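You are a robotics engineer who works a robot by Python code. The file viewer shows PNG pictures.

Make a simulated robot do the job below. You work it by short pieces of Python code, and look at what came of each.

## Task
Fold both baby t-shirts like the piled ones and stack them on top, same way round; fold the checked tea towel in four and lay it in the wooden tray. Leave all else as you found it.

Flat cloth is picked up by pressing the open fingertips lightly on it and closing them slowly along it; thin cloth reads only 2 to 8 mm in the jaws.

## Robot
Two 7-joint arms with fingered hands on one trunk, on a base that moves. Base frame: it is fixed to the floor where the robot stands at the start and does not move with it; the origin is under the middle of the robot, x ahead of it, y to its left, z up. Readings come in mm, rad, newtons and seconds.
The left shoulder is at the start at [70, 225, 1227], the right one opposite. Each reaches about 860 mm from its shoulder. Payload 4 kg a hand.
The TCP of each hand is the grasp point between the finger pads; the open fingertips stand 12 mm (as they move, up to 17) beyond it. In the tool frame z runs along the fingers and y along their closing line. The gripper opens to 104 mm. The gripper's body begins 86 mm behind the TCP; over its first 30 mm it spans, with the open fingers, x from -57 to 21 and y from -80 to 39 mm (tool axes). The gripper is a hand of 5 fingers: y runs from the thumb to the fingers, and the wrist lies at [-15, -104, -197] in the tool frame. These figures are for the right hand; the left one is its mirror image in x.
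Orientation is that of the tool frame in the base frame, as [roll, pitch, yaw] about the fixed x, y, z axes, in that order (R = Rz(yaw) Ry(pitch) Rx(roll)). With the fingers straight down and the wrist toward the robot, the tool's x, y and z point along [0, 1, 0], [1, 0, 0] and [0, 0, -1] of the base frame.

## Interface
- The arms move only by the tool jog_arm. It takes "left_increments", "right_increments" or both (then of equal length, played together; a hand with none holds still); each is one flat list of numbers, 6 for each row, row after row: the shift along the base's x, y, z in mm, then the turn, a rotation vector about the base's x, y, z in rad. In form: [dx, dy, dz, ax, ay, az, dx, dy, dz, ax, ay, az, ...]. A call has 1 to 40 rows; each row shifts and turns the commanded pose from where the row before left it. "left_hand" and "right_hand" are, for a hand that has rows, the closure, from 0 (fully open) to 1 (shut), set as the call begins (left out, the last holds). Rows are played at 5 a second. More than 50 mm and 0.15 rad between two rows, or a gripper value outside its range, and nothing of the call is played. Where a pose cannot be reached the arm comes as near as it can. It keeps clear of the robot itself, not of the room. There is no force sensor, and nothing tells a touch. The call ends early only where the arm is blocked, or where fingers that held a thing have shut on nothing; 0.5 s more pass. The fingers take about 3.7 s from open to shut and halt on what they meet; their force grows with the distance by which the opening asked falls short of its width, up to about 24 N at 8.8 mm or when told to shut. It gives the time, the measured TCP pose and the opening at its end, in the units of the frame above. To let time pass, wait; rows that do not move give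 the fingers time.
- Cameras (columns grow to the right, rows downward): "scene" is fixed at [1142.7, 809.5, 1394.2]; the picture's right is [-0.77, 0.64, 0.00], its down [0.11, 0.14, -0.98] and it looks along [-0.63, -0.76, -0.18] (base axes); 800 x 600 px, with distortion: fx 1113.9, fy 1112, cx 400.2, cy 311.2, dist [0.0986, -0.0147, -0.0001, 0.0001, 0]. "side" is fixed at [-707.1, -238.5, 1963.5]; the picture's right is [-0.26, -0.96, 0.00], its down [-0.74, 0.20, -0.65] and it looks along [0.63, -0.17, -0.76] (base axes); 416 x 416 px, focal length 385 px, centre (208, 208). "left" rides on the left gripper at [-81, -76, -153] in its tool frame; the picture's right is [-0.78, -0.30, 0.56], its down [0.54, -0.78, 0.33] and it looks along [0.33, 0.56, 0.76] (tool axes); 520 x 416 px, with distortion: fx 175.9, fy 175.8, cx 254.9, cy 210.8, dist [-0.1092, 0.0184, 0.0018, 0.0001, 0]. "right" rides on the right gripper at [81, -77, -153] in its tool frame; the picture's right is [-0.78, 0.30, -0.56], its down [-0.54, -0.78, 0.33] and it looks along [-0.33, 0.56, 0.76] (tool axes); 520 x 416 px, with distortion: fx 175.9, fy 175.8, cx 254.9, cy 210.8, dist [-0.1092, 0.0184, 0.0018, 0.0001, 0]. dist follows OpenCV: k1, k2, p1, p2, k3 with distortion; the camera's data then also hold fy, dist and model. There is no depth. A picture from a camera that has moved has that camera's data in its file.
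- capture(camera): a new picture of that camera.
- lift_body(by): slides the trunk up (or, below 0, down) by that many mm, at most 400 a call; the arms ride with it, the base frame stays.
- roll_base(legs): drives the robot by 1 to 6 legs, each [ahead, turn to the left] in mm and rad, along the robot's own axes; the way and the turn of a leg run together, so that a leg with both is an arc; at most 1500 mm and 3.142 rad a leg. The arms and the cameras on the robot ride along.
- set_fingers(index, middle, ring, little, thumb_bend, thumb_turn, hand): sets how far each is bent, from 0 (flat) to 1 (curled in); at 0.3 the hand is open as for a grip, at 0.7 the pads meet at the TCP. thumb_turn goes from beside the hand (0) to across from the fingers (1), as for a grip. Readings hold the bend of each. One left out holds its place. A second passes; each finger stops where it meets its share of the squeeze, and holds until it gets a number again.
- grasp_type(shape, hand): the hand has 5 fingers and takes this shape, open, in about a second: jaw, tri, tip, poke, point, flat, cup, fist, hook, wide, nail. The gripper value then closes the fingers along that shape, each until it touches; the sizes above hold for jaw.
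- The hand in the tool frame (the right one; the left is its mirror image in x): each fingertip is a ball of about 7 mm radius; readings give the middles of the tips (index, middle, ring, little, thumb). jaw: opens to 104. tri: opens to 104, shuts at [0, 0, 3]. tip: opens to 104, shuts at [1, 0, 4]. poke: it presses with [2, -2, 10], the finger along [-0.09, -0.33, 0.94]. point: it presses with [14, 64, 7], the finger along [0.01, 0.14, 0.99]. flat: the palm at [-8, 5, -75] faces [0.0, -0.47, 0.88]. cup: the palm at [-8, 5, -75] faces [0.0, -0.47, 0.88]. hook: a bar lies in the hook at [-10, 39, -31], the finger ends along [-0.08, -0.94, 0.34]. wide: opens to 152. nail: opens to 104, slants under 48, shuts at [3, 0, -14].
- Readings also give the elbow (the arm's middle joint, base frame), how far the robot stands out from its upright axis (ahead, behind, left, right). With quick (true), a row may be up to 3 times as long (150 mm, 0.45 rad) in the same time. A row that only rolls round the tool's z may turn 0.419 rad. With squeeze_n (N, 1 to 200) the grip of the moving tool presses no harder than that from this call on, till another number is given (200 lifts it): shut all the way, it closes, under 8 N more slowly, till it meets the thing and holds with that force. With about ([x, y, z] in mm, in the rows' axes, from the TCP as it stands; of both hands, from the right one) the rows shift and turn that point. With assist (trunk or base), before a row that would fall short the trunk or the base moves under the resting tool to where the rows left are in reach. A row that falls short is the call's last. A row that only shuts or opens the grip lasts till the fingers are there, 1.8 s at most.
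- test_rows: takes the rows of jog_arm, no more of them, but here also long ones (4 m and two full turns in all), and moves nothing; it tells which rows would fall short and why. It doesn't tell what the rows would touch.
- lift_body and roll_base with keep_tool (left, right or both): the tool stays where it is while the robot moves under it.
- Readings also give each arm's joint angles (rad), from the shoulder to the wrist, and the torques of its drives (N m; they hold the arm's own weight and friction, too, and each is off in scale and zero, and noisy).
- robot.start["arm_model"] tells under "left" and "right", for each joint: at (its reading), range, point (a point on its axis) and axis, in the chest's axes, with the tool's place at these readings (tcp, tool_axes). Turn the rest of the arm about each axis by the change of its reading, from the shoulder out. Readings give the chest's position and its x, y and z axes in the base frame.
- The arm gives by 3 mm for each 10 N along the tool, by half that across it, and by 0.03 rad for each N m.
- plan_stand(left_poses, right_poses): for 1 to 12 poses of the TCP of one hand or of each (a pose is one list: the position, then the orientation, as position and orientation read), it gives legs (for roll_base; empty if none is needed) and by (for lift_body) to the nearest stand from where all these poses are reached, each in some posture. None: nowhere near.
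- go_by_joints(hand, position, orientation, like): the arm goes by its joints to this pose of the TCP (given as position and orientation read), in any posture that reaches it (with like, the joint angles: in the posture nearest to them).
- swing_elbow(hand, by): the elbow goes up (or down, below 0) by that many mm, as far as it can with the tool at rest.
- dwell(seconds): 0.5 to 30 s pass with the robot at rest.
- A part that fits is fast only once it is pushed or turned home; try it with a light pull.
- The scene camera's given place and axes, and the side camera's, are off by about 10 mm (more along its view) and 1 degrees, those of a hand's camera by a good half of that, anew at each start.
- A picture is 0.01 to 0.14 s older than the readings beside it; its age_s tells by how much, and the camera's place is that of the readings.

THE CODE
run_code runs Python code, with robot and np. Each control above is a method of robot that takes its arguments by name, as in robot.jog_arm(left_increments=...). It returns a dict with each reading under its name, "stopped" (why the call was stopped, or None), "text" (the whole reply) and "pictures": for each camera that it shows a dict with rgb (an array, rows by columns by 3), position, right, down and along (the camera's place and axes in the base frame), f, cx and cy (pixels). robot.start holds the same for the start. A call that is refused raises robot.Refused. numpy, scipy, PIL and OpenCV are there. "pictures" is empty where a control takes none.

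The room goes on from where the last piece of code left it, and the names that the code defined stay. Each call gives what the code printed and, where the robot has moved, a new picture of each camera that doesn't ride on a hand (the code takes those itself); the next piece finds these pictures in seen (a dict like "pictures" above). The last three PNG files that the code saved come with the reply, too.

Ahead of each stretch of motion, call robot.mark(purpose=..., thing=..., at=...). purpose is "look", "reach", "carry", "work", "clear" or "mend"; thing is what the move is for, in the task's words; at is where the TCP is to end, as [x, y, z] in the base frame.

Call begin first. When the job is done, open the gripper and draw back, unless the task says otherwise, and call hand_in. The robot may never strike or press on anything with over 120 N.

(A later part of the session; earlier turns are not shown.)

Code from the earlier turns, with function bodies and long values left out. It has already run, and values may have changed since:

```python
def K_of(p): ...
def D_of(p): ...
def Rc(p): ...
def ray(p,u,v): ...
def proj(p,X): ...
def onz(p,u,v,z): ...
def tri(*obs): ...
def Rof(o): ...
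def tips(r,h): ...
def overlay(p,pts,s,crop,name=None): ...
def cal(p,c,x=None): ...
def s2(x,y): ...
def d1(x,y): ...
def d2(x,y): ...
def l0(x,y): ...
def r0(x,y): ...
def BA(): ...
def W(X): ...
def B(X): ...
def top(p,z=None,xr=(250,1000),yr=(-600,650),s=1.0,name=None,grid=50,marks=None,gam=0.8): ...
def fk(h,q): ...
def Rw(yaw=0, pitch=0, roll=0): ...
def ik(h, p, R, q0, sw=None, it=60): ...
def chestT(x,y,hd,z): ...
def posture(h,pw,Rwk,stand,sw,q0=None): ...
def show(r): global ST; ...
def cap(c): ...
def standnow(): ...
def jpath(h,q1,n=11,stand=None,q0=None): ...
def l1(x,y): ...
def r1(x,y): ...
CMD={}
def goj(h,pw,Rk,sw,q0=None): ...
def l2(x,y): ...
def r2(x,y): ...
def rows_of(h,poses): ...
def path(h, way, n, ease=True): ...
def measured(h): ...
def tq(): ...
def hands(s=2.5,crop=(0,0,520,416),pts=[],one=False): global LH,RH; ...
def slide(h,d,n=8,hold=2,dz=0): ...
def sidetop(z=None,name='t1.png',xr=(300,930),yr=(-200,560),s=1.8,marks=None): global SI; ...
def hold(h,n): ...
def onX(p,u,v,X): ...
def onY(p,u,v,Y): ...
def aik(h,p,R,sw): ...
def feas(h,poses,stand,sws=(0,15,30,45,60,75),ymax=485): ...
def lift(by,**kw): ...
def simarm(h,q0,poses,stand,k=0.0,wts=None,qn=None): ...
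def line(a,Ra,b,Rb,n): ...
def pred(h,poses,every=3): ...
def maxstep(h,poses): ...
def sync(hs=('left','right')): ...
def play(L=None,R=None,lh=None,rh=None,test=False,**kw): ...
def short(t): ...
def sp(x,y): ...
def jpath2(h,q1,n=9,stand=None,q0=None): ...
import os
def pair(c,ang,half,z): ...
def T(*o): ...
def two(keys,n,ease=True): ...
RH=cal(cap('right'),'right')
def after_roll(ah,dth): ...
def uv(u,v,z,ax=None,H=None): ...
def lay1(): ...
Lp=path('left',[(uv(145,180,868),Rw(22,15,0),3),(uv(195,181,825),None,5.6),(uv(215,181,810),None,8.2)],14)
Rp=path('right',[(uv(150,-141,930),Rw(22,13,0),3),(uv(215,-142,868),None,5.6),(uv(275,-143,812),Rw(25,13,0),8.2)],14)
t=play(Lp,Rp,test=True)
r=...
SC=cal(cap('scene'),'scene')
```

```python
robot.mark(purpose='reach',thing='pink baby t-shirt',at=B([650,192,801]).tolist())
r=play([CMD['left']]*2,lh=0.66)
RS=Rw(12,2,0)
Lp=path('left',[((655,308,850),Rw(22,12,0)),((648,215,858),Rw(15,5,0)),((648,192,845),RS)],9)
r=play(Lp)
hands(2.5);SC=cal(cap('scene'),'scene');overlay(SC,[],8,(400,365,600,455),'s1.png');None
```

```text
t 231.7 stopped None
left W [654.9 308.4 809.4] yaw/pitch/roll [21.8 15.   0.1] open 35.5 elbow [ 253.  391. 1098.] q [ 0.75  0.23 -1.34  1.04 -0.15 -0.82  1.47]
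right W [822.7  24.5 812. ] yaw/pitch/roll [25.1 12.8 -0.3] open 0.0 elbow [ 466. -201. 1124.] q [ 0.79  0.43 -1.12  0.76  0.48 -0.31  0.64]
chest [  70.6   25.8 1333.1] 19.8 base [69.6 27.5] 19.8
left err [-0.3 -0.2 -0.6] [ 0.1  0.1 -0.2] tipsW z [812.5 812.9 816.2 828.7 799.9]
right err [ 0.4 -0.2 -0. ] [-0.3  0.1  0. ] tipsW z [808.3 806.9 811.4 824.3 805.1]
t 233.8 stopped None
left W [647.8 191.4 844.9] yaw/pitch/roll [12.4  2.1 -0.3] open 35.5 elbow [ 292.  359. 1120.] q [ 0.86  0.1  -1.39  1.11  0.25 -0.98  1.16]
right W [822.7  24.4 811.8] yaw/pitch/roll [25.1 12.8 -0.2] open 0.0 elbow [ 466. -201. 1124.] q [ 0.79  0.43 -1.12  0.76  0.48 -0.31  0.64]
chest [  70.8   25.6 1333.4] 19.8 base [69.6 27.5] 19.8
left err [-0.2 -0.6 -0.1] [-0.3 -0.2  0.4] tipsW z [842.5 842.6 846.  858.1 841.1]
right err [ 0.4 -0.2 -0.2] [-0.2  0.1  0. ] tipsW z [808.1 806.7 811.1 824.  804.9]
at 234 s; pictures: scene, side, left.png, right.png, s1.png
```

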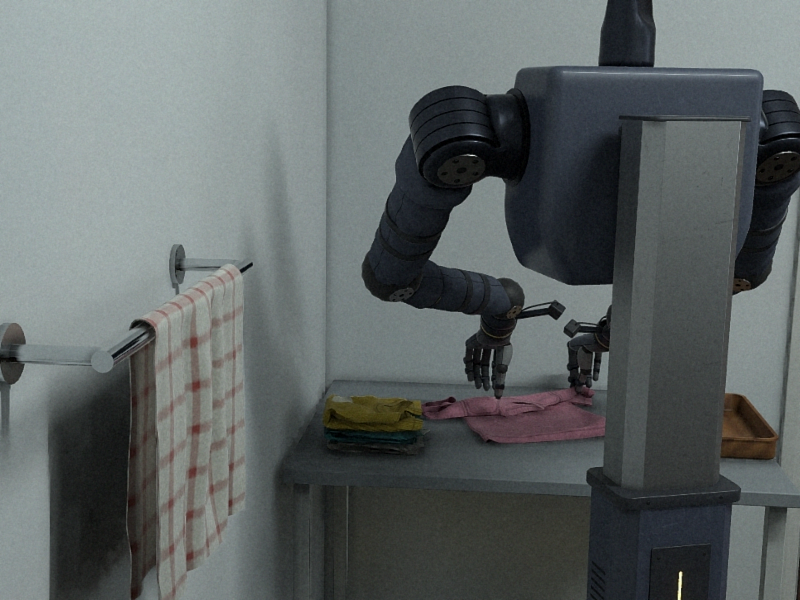

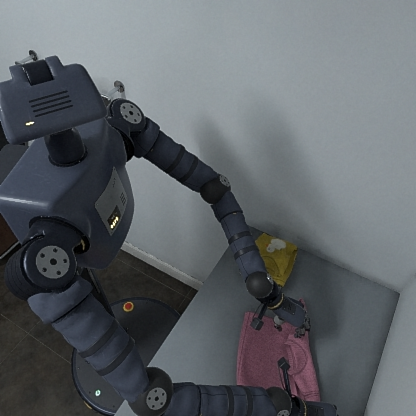

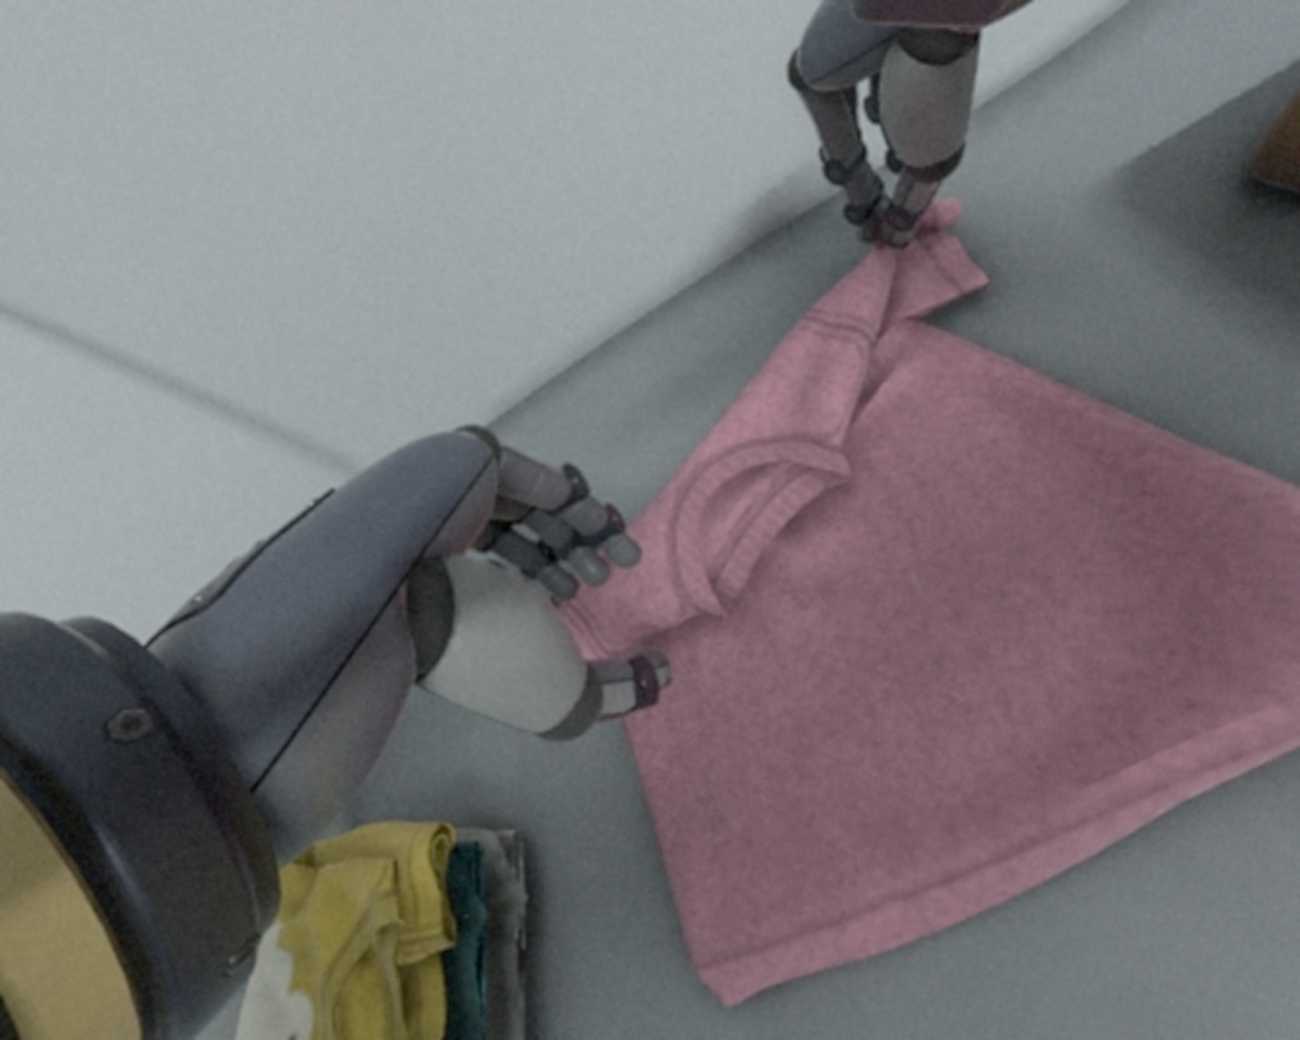

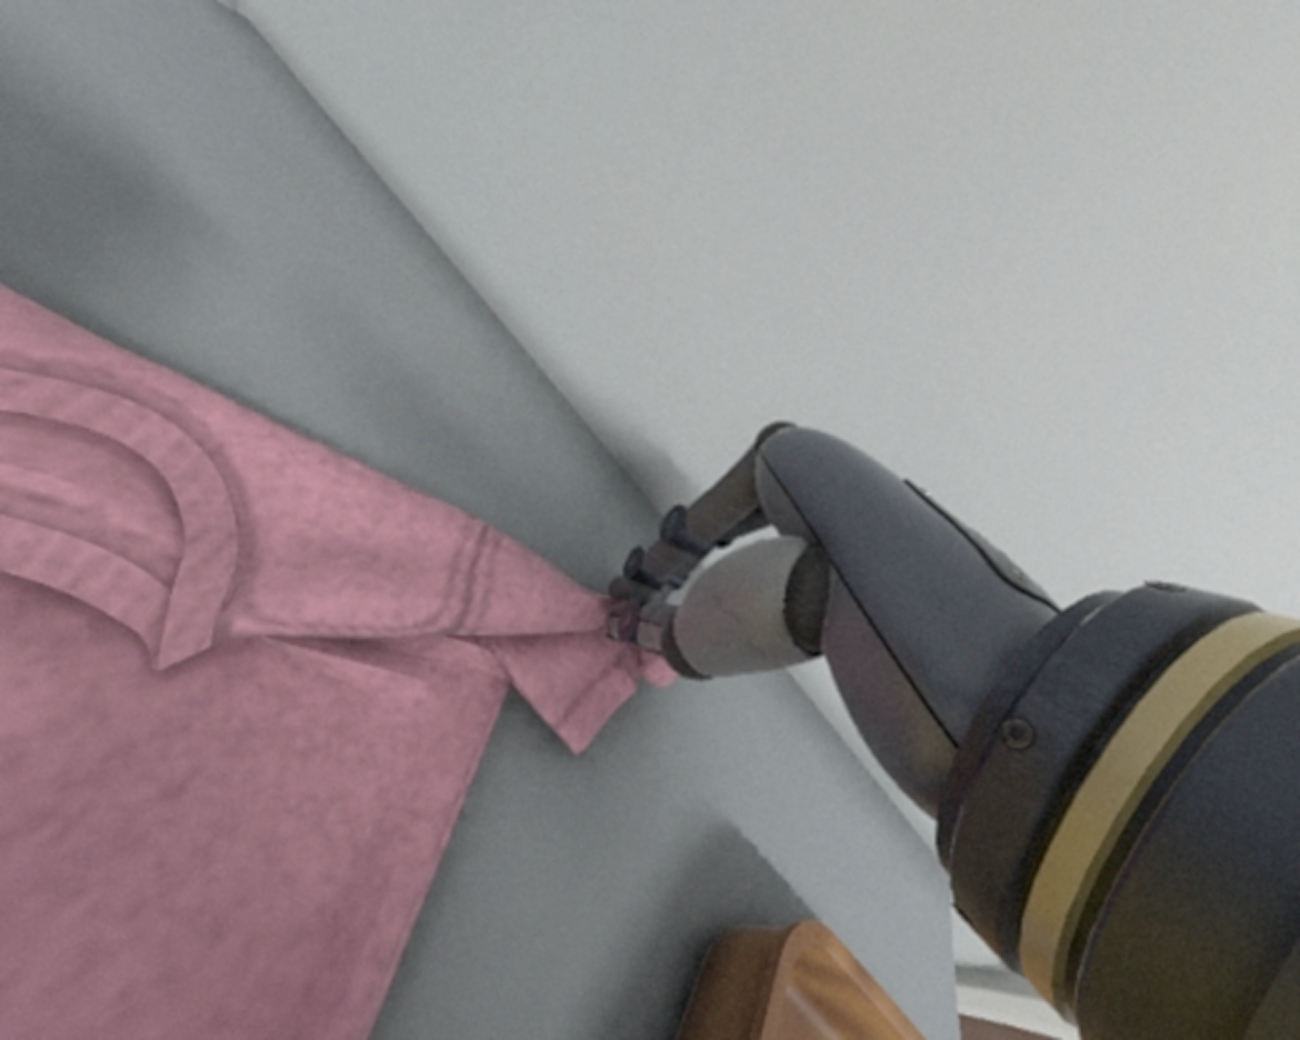

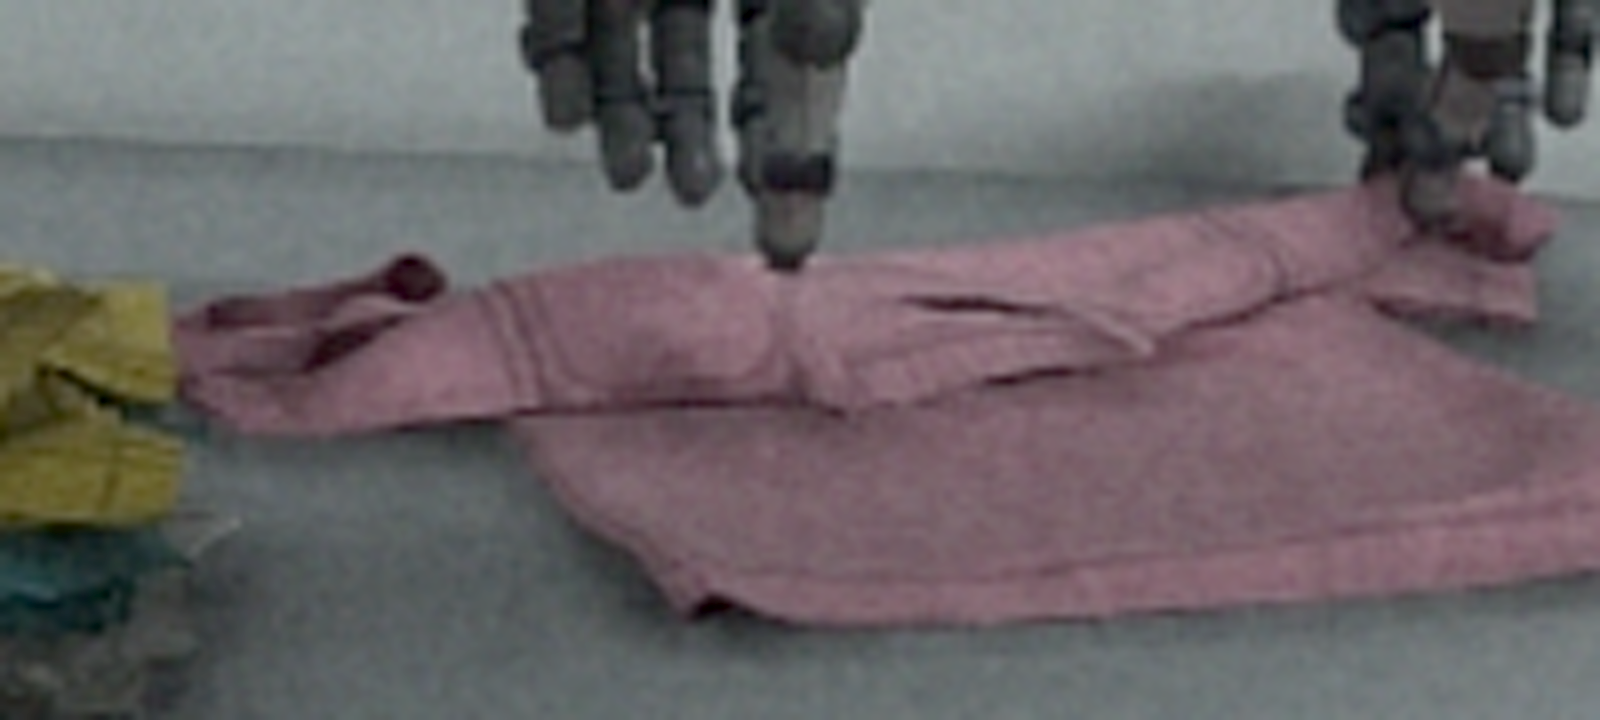

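```python
print('tipL',T((LH,722/2.5,613/2.5),(SC,400+845/8-.5,365+410/8-.5)))
print('tipR',T((LH,848/2.5,477/2.5),(RH,160/2.5,670/2.5)),T((LH,848/2.5,477/2.5),(SC,400+1152/8-.5,365+352/8-.5)))
print('armpitR',T((LH,912/2.5,320/2.5),(RH,508/2.5,680/2.5)))
print('hemL',T((LH,727/2.5,1005/2.5),(SC,400+730/8-.5,365+600/8-.5)),T((LH,699/2.5,972/2.5),(SC,400+688/8-.5,365+612/8-.5)))
top(LH,795,xr=(470,850),yr=(-60,320),s=3,name='t2.png');None
```

```text
tipL (array([652.3, 170. , 792.6]), [1.4, 1.4])
tipR (array([694.6,  95.9, 794.2]), [1.1, 1.1]) (array([693.3,  95.9, 797.6]), [0.9, 0.9])
armpitR (array([768.3,  35.6, 789. ]), [1.4, 1.4])
hemL (array([501.5, 197.5, 792.1]), [1.9, 1.9]) (array([509.5, 208.3, 787.5]), [3.9, 3.9])
at 234 s; pictures: t2.png
```

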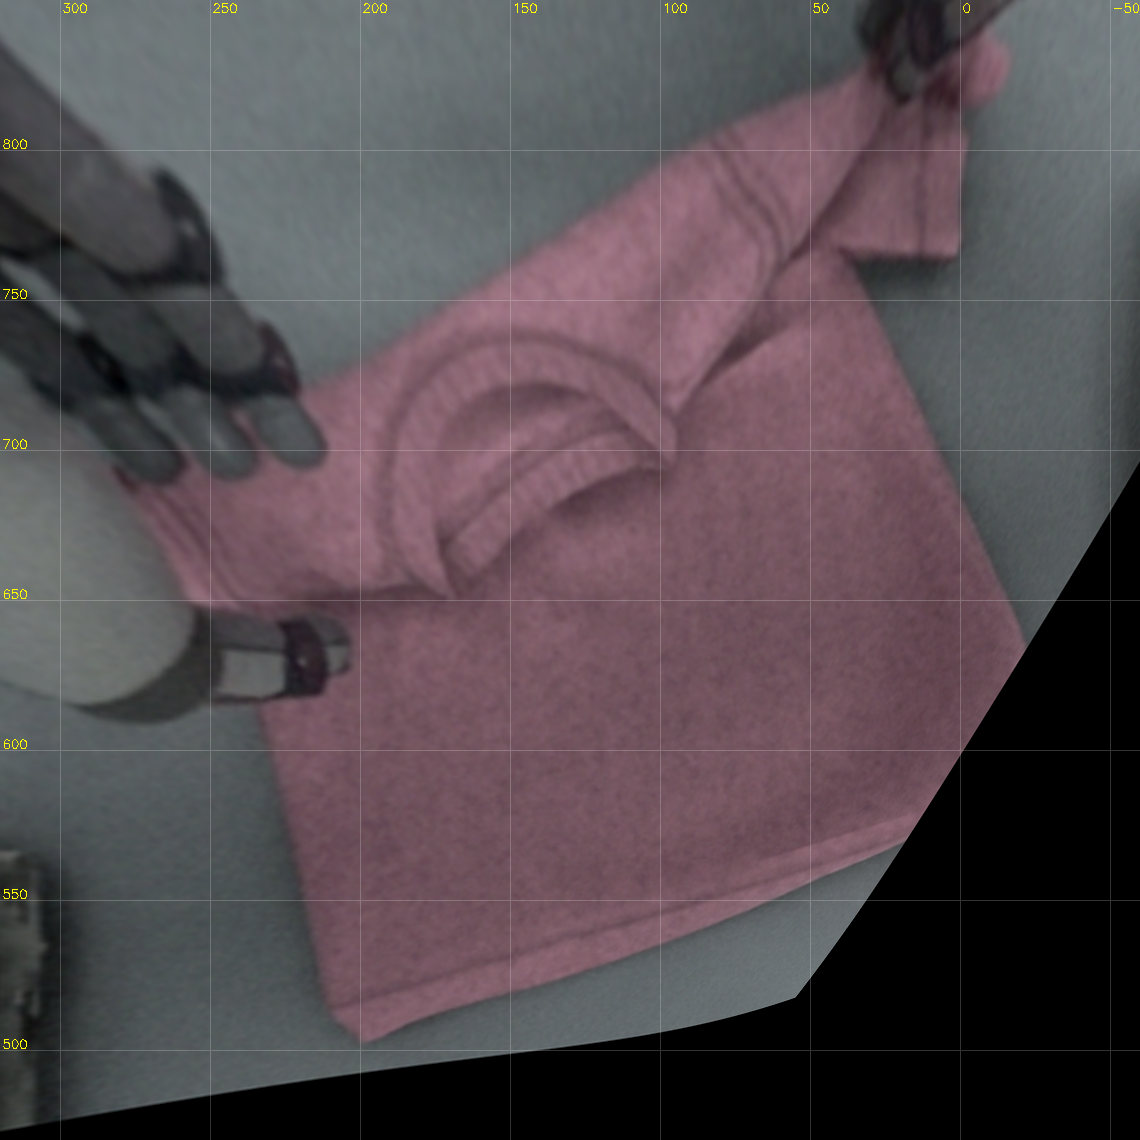

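```python
RS=Rw(10,3,0);gS=np.array([664,194,799.])
r=play(path('left',[(gS+[-3,0,18],RS),(gS,RS)],5))
r=play(slide('left',0,7,2,dz=0),lh=1.0)
robot.mark(purpose='work',thing='pink baby t-shirt',at=B([778,262,806]).tolist())
r=play(path('left',[((672,199,840),Rw(14,8,0))],4))
hands(3,crop=(150,100,430,350),one=False);SC=cal(cap('scene'),'scene');overlay(SC,[],8,(400,365,600,455),'s1.png');None
```

```text
t 235.1 stopped None
left W [664.1 193.7 799.2] yaw/pitch/roll [10.2  3.   0. ] open 35.5 elbow [ 298.  326. 1113.] q [ 0.83 -0.   -1.4   0.84  0.22 -0.77  1.12]
right W [822.5  24.5 812.1] yaw/pitch/roll [25.1 12.8 -0.3] open 0.0 elbow [ 466. -201. 1124.] q [ 0.79  0.43 -1.12  0.76  0.48 -0.31  0.64]
chest [  70.5   25.6 1333.5] 19.8 base [69.6 27.5] 19.8
left err [ 0.1 -0.3  0.2] [ 0.  -0.   0.2] tipsW z [797.2 797.3 800.8 813.1 795. ]
right err [ 0.2 -0.2  0.1] [-0.3  0.1  0. ] tipsW z [808.4 807.  811.5 824.4 805.2]
t 239.2 stopped None
left W [663.9 193.7 799.2] yaw/pitch/roll [10.2  2.9 -0.1] open 0.0 elbow [ 298.  326. 1113.] q [ 0.83 -0.   -1.4   0.84  0.22 -0.77  1.12]
right W [822.6  24.6 812.1] yaw/pitch/roll [25.1 12.8 -0.2] open 0.0 elbow [ 466. -201. 1124.] q [ 0.79  0.43 -1.12  0.76  0.48 -0.31  0.64]
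chest [  70.6   25.7 1333.4] 19.8 base [69.6 27.5] 19.8
left err [-0.1 -0.3  0.2] [-0.1  0.1  0.2] tipsW z [796.  795.2 798.2 811.  798.7]
right err [ 0.3 -0.1  0.1] [-0.2  0.1  0. ] tipsW z [808.4 807.  811.4 824.3 805.2]
t 240.6 stopped None
left W [671.6 199.2 840. ] yaw/pitch/roll [14.3  7.7 -0.2] open 0.0 elbow [ 295.  346. 1117.] q [ 0.85  0.06 -1.4   1.02  0.12 -0.9   1.26]
right W [822.6  24.4 812.1] yaw/pitch/roll [25.1 12.8 -0.3] open 0.0 elbow [ 466. -201. 1124.] q [ 0.79  0.44 -1.12  0.77  0.48 -0.31  0.64]
chest [  70.6   25.7 1332.7] 19.8 base [69.6 27.5] 19.8
left err [-0.4  0.2  0. ] [-0.2  0.2  0.3] tipsW z [835.  836.7 839.4 852.2 839.5]
right err [ 0.3 -0.2  0.1] [-0.3  0.1  0. ] tipsW z [808.4 807.  811.5 824.4 805.2]
at 241 s; pictures: scene, side, left.png, right.png, s1.png
```

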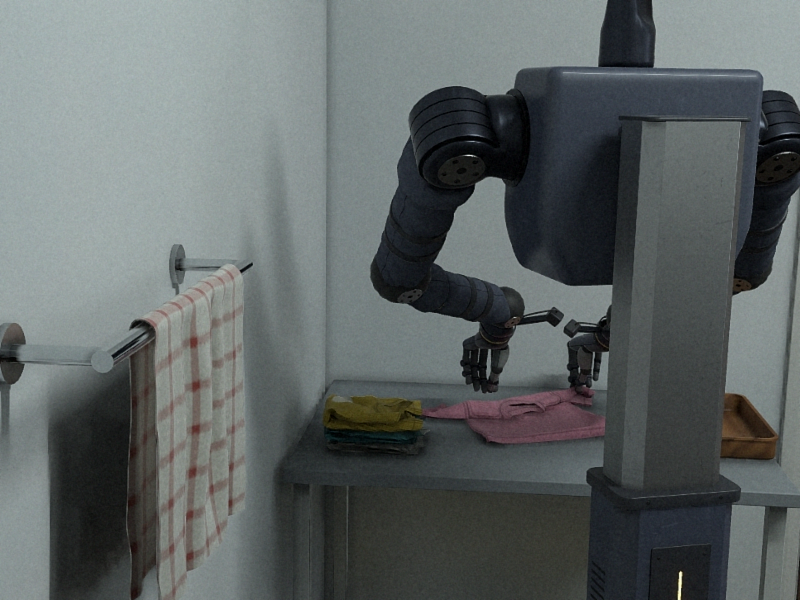

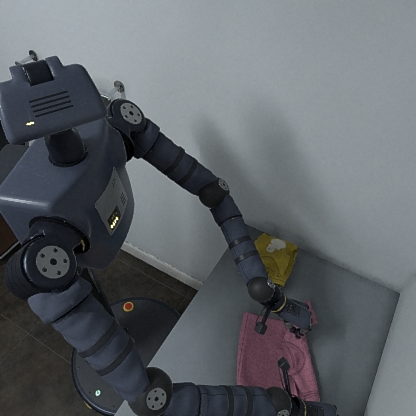

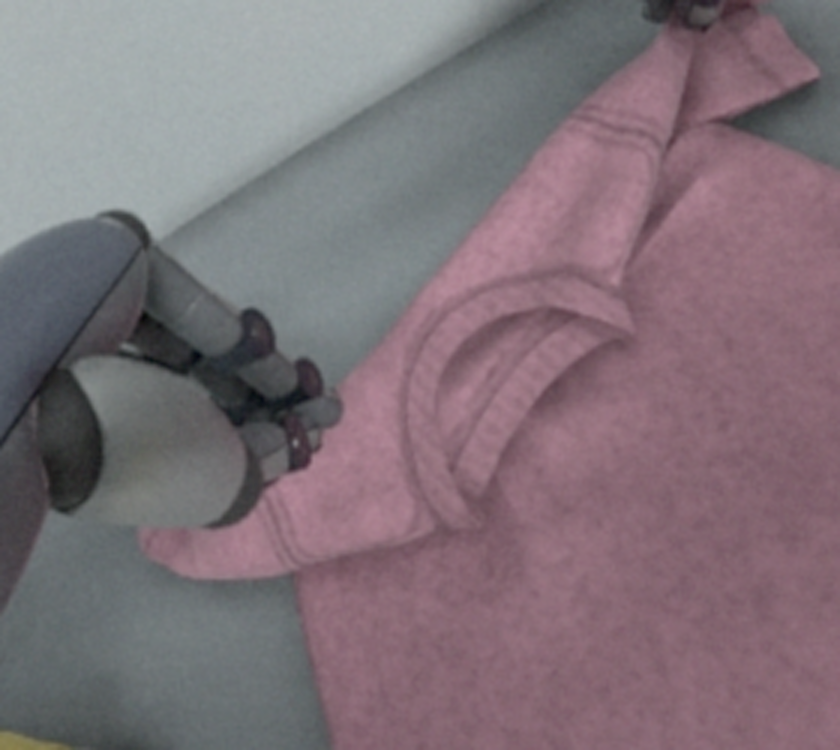

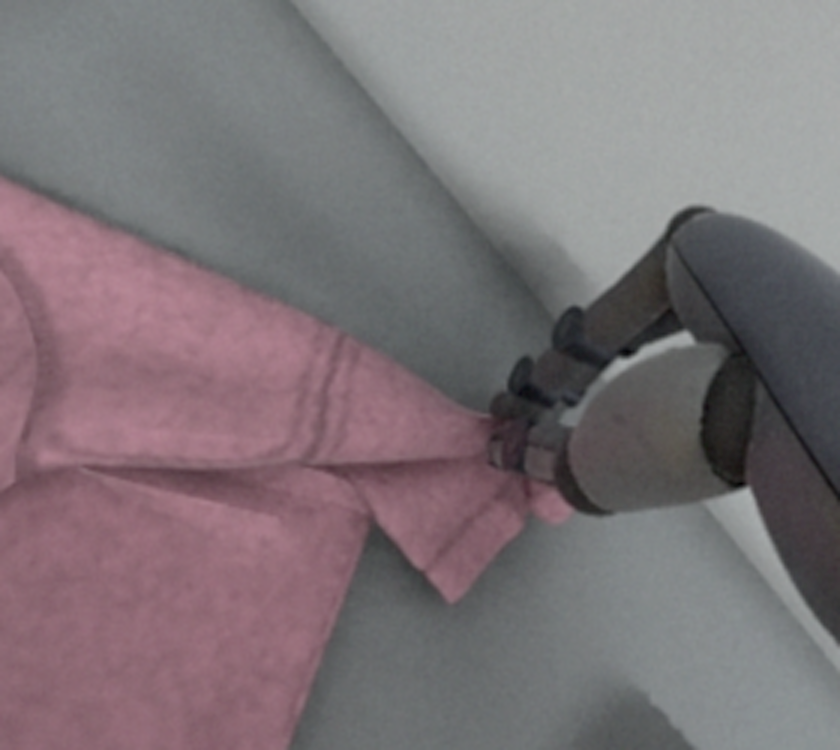

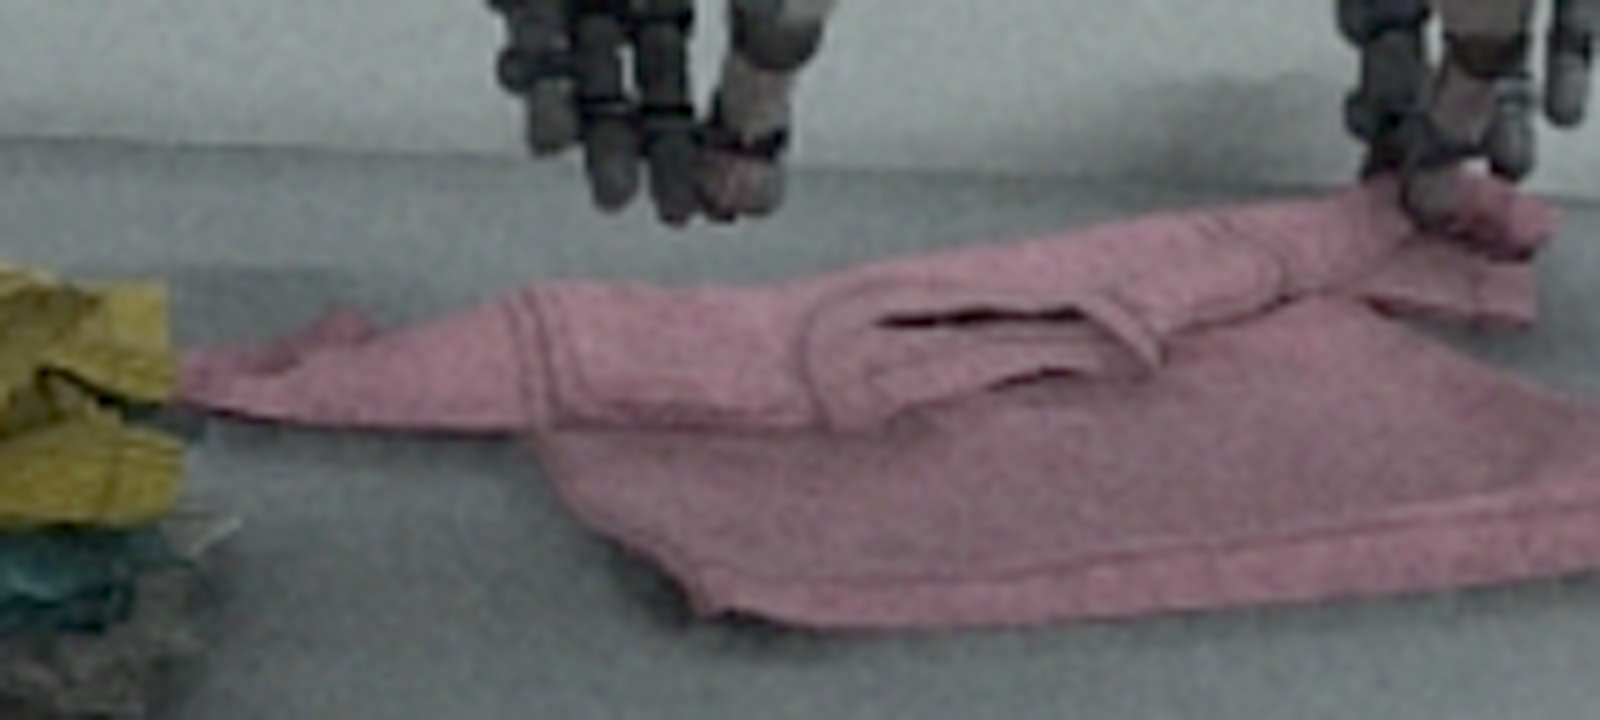

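```python
top(LH,794,xr=(580,780),yr=(80,330),s=4,name='t2.png')
print('tipL',T((LH,150+482/3,100+527/3),(SC,400+880/8-.5,365+428/8-.5)))
```

```text
tipL (array([642.2, 160.3, 790.7]), [0.4, 0.4])
at 241 s; pictures: t2.png
```

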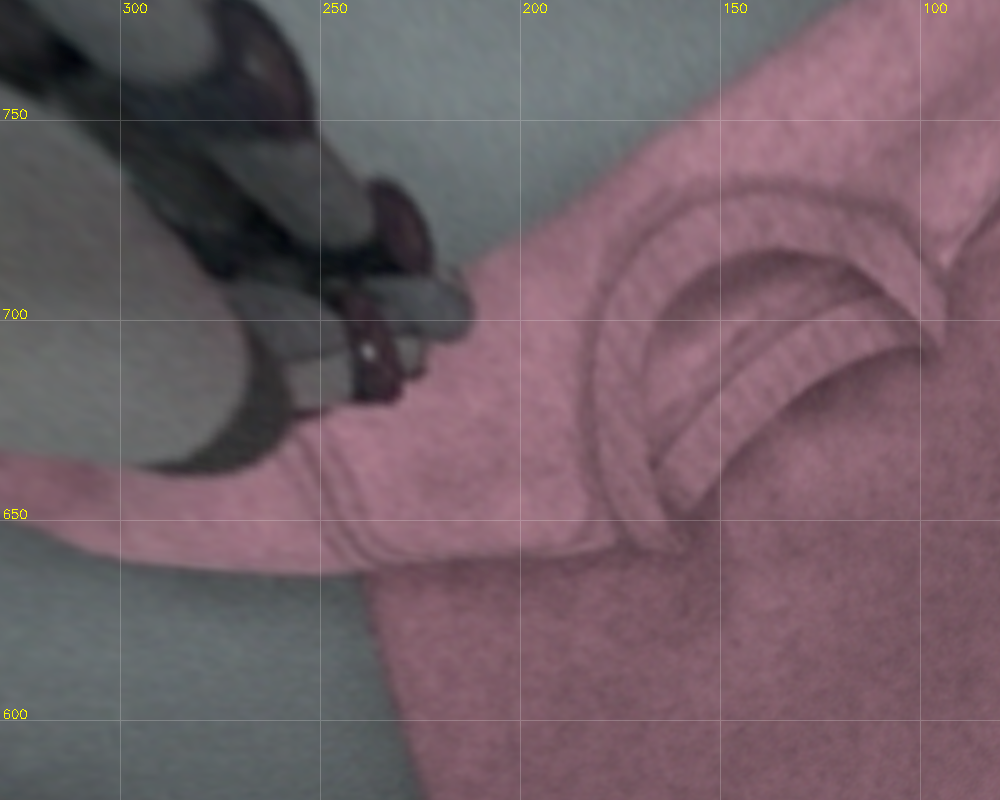

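```python
robot.mark(purpose='mend',thing='pink baby t-shirt',at=B([659,195,796]).tolist())
RS=Rw(8,6,0);gS=np.array([659,196,796.2])
r=play(path('left',[(gS+[0,0,38],RS)],4),lh=0.615)
r=play(path('left',[(gS,RS)],5))
r=play(slide('left',-17,8,2,dz=-1.5),lh=1.0)
hands(3,crop=(150,100,430,350),one=False);os.rename('left.png','s2.png')
robot.mark(purpose='work',thing='pink baby t-shirt',at=B([778,262,806]).tolist())
r=play(path('left',[((654,199,838),Rw(14,8,0))],4))
hands(3,crop=(150,100,430,350),one=False);SC=cal(cap('scene'),'scene');overlay(SC,[],8,(400,365,600,455),'s1.png');overlay(LH,[],3,(150,100,430,350),'left.png');None
```

```text
t 242.0 stopped None
left W [659.3 196.  833.8] yaw/pitch/roll [ 8.1  6.  -0.4] open 41.8 elbow [ 290.  360. 1117.] q [ 0.85  0.11 -1.41  1.06  0.2  -0.84  1.15]
right W [822.6  24.7 812.1] yaw/pitch/roll [25.1 12.8 -0.3] open 0.0 elbow [ 466. -201. 1124.] q [ 0.79  0.44 -1.12  0.76  0.48 -0.31  0.64]
chest [  70.5   25.9 1332.7] 19.8 base [69.6 27.5] 19.8
left err [ 0.3 -0.  -0.4] [-0.4 -0.   0. ] tipsW z [832.6 833.1 836.2 848.8 828.8]
right err [0.3 0.  0.1] [-0.3  0.1  0. ] tipsW z [808.4 807.  811.5 824.4 805.2]
t 243.5 stopped None
left W [658.8 195.2 796.6] yaw/pitch/roll [ 8.2  6.1 -0.4] open 39.9 elbow [ 288.  338. 1106.] q [ 0.8   0.04 -1.41  0.9   0.14 -0.73  1.18]
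right W [822.4  24.5 812.2] yaw/pitch/roll [25.1 12.8 -0.3] open 0.0 elbow [ 466. -201. 1124.] q [ 0.79  0.44 -1.12  0.76  0.48 -0.31  0.64]
chest [  70.2   25.6 1332.8] 19.8 base [69.6 27.5] 19.8
left err [-0.2 -0.8  0.4] [-0.4 -0.2  0.1] tipsW z [796.  795.  799.1 811.7 790.6]
right err [ 0.1 -0.2  0.2] [-0.3  0.1  0. ] tipsW z [808.5 807.1 811.6 824.5 805.3]
t 245.8 stopped None
left W [643.2 192.1 797.6] yaw/pitch/roll [ 8.1  6.3 -0.5] open 0.0 elbow [ 276.  350. 1099.] q [ 0.78  0.09 -1.41  1.    0.1  -0.78  1.2 ]
right W [821.9  24.9 812.4] yaw/pitch/roll [25.1 12.8 -0.2] open 0.0 elbow [ 466. -201. 1124.] q [ 0.79  0.43 -1.12  0.77  0.48 -0.31  0.64]
chest [  69.9   25.5 1332.7] 19.8 base [69.6 27.5] 19.8
left err [ 1.  -1.6  2.9] [-0.5 -0.3  0. ] tipsW z [793.8 794.7 795.4 809.5 792.5]
right err [-0.4  0.2  0.4] [-0.2  0.1  0. ] tipsW z [808.7 807.3 811.7 824.6 805.5]
t 247.2 stopped None
left W [654.1 198.8 837.9] yaw/pitch/roll [14.2  7.8 -0.4] open 0.0 elbow [ 283.  357. 1109.] q [ 0.81  0.1  -1.38  1.11  0.08 -0.94  1.27]
right W [822.7  24.6 812.2] yaw/pitch/roll [25.1 12.8 -0.2] open 0.0 elbow [ 466. -201. 1124.] q [ 0.79  0.43 -1.12  0.76  0.48 -0.31  0.64]
chest [  70.6   25.8 1333.1] 19.8 base [69.6 27.5] 19.8
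left err [ 0.1 -0.2 -0.1] [-0.4  0.1  0.2] tipsW z [834.2 835.4 835.8 849.9 833.8]
right err [ 0.4 -0.   0.2] [-0.2  0.1  0. ] tipsW z [808.5 807.1 811.5 824.4 805.3]
at 247 s; pictures: scene, side, right.png, s1.png, left.png
```

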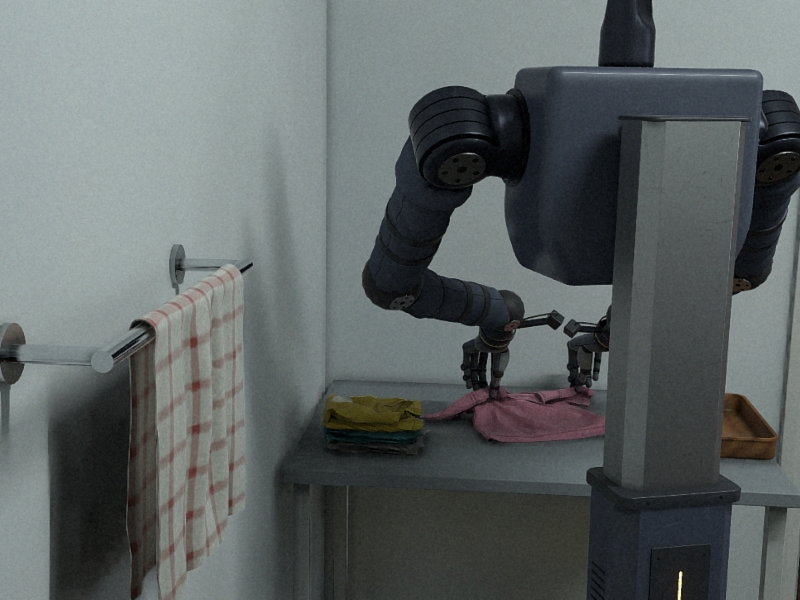

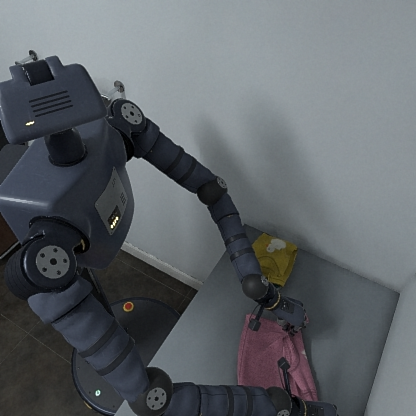

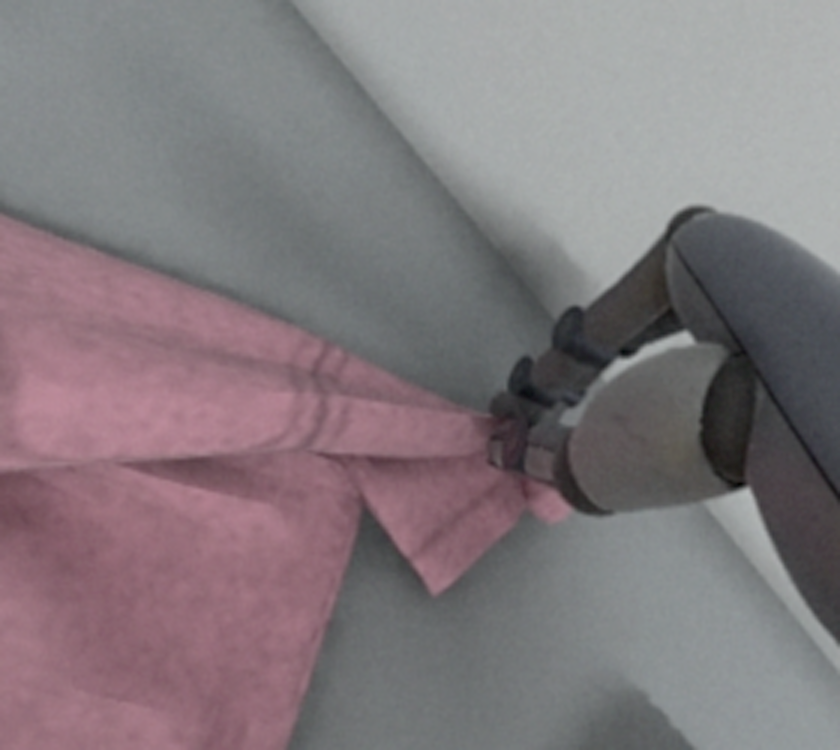

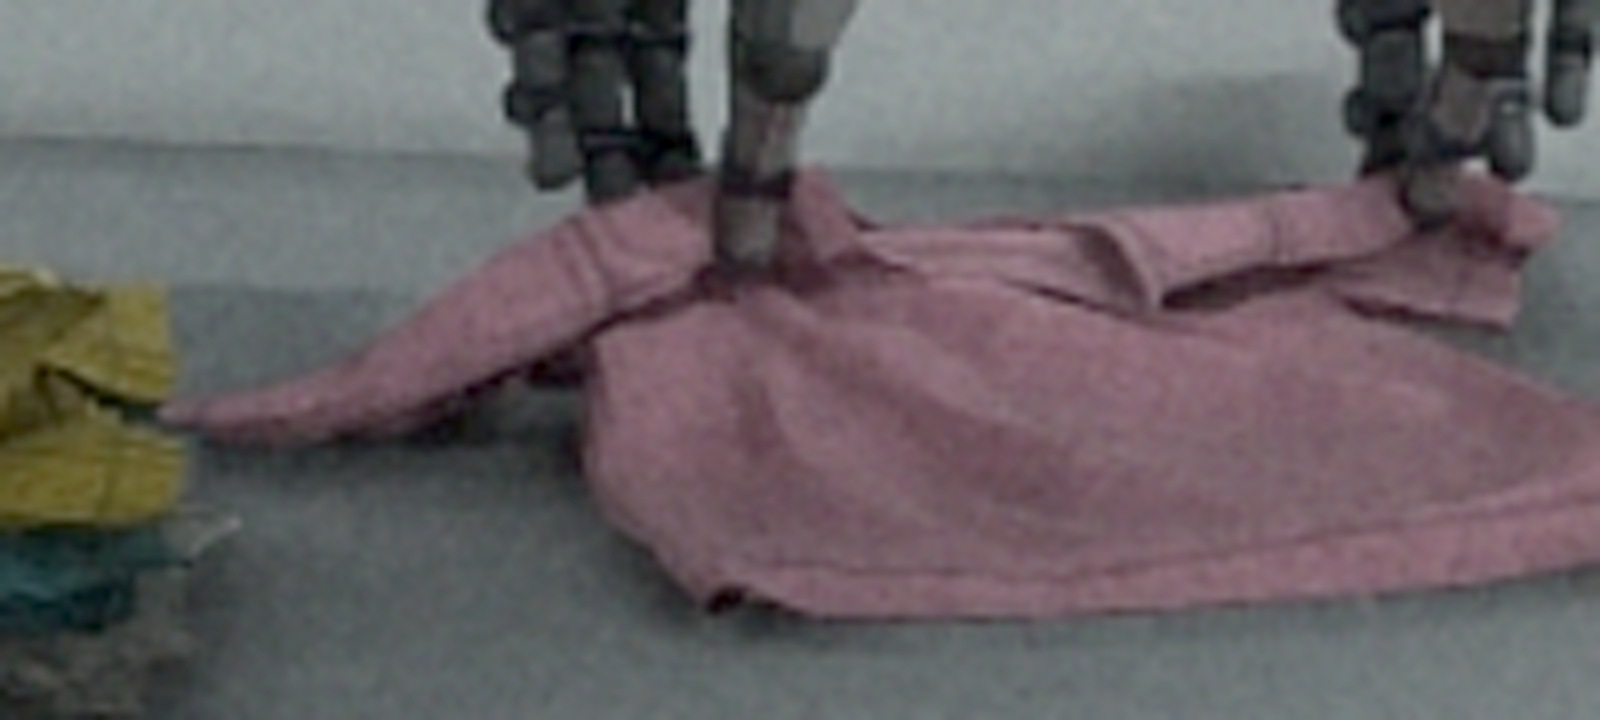

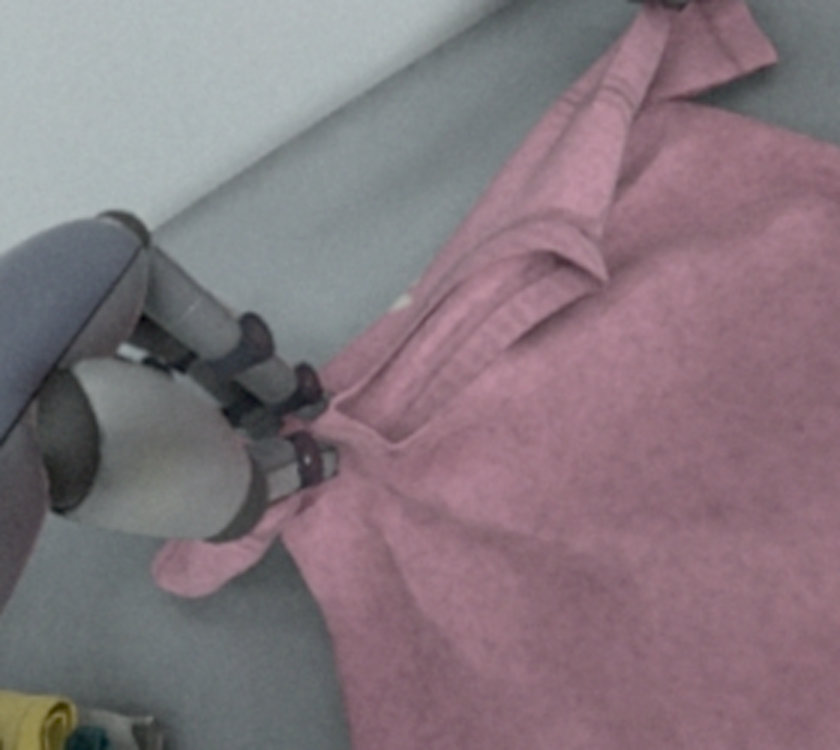

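```python
robot.mark(purpose='mend',thing='pink baby t-shirt',at=B([647,262,793]).tolist())
r=play(path('left',[((650,197,808),Rw(10,6,0))],3))
r=play(path('left',[((660,199,806),Rw(10,6,0))],3),lh=0.69)
r=play(path('left',[((658,208,848),Rw(8,4,0)),((646,258,842),Rw(2,2,0))],7))
hands(2.5);SC=cal(cap('scene'),'scene');overlay(SC,[],8,(400,365,600,455),'s1.png')
top(LH,792,xr=(580,780),yr=(120,370),s=4,name='t2.png');overlay(LH,[],2.5,(0,0,520,416),'left.png');None
```

```text
t 248.2 stopped None
left W [650.3 196.4 808.2] yaw/pitch/roll [10.2  6.2 -0.2] open 0.0 elbow [ 282.  348. 1104.] q [ 0.79  0.08 -1.4   1.01  0.11 -0.82  1.21]
right W [822.4  24.8 812.1] yaw/pitch/roll [25.1 12.8 -0.2] open 0.0 elbow [ 466. -201. 1124.] q [ 0.79  0.43 -1.12  0.76  0.48 -0.31  0.64]
chest [  70.5   25.8 1333.1] 19.8 base [69.6 27.5] 19.8
left err [ 0.3 -0.6  0.2] [-0.1 -0.2  0.2] tipsW z [804.3 805.7 806.2 820.3 804.4]
right err [0.1 0.1 0.1] [-0.2  0.1  0. ] tipsW z [808.4 807.  811.4 824.3 805.2]
t 249.4 stopped None
left W [659.8 198.5 805.9] yaw/pitch/roll [10.2  6.1 -0.2] open 32.5 elbow [ 288.  341. 1107.] q [ 0.81  0.05 -1.39  0.94  0.13 -0.79  1.19]
right W [822.7  24.4 812.1] yaw/pitch/roll [25.1 12.8 -0.3] open 0.0 elbow [ 466. -201. 1124.] q [ 0.79  0.43 -1.12  0.76  0.48 -0.31  0.64]
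chest [  70.6   25.6 1333.1] 19.8 base [69.6 27.5] 19.8
left err [-0.2 -0.5 -0.1] [-0.2 -0.1  0.2] tipsW z [805.2 803.8 806.6 821.  800. ]
right err [ 0.4 -0.3  0.1] [-0.3  0.1  0. ] tipsW z [808.4 807.  811.5 824.4 805.2]
t 251.3 stopped None
left W [645.8 258.1 841.8] yaw/pitch/roll [ 2.1  2.  -0.4] open 33.6 elbow [ 275.  413. 1133.] q [ 0.89  0.27 -1.4   1.14  0.45 -0.77  0.88]
right W [822.6  24.7 812. ] yaw/pitch/roll [25.1 12.8 -0.3] open 0.0 elbow [ 466. -201. 1124.] q [ 0.79  0.43 -1.12  0.76  0.48 -0.31  0.64]
chest [  70.6   25.9 1333.1] 19.8 base [69.6 27.5] 19.8
left err [-0.2  0.1 -0.2] [-0.4  0.   0.1] tipsW z [839.5 837.9 841.6 854.5 838.5]
right err [ 0.3  0.  -0. ] [-0.3  0.1  0. ] tipsW z [808.3 806.9 811.4 824.3 805.1]
at 251 s; pictures: scene, side, s1.png, t2.png, left.png
```

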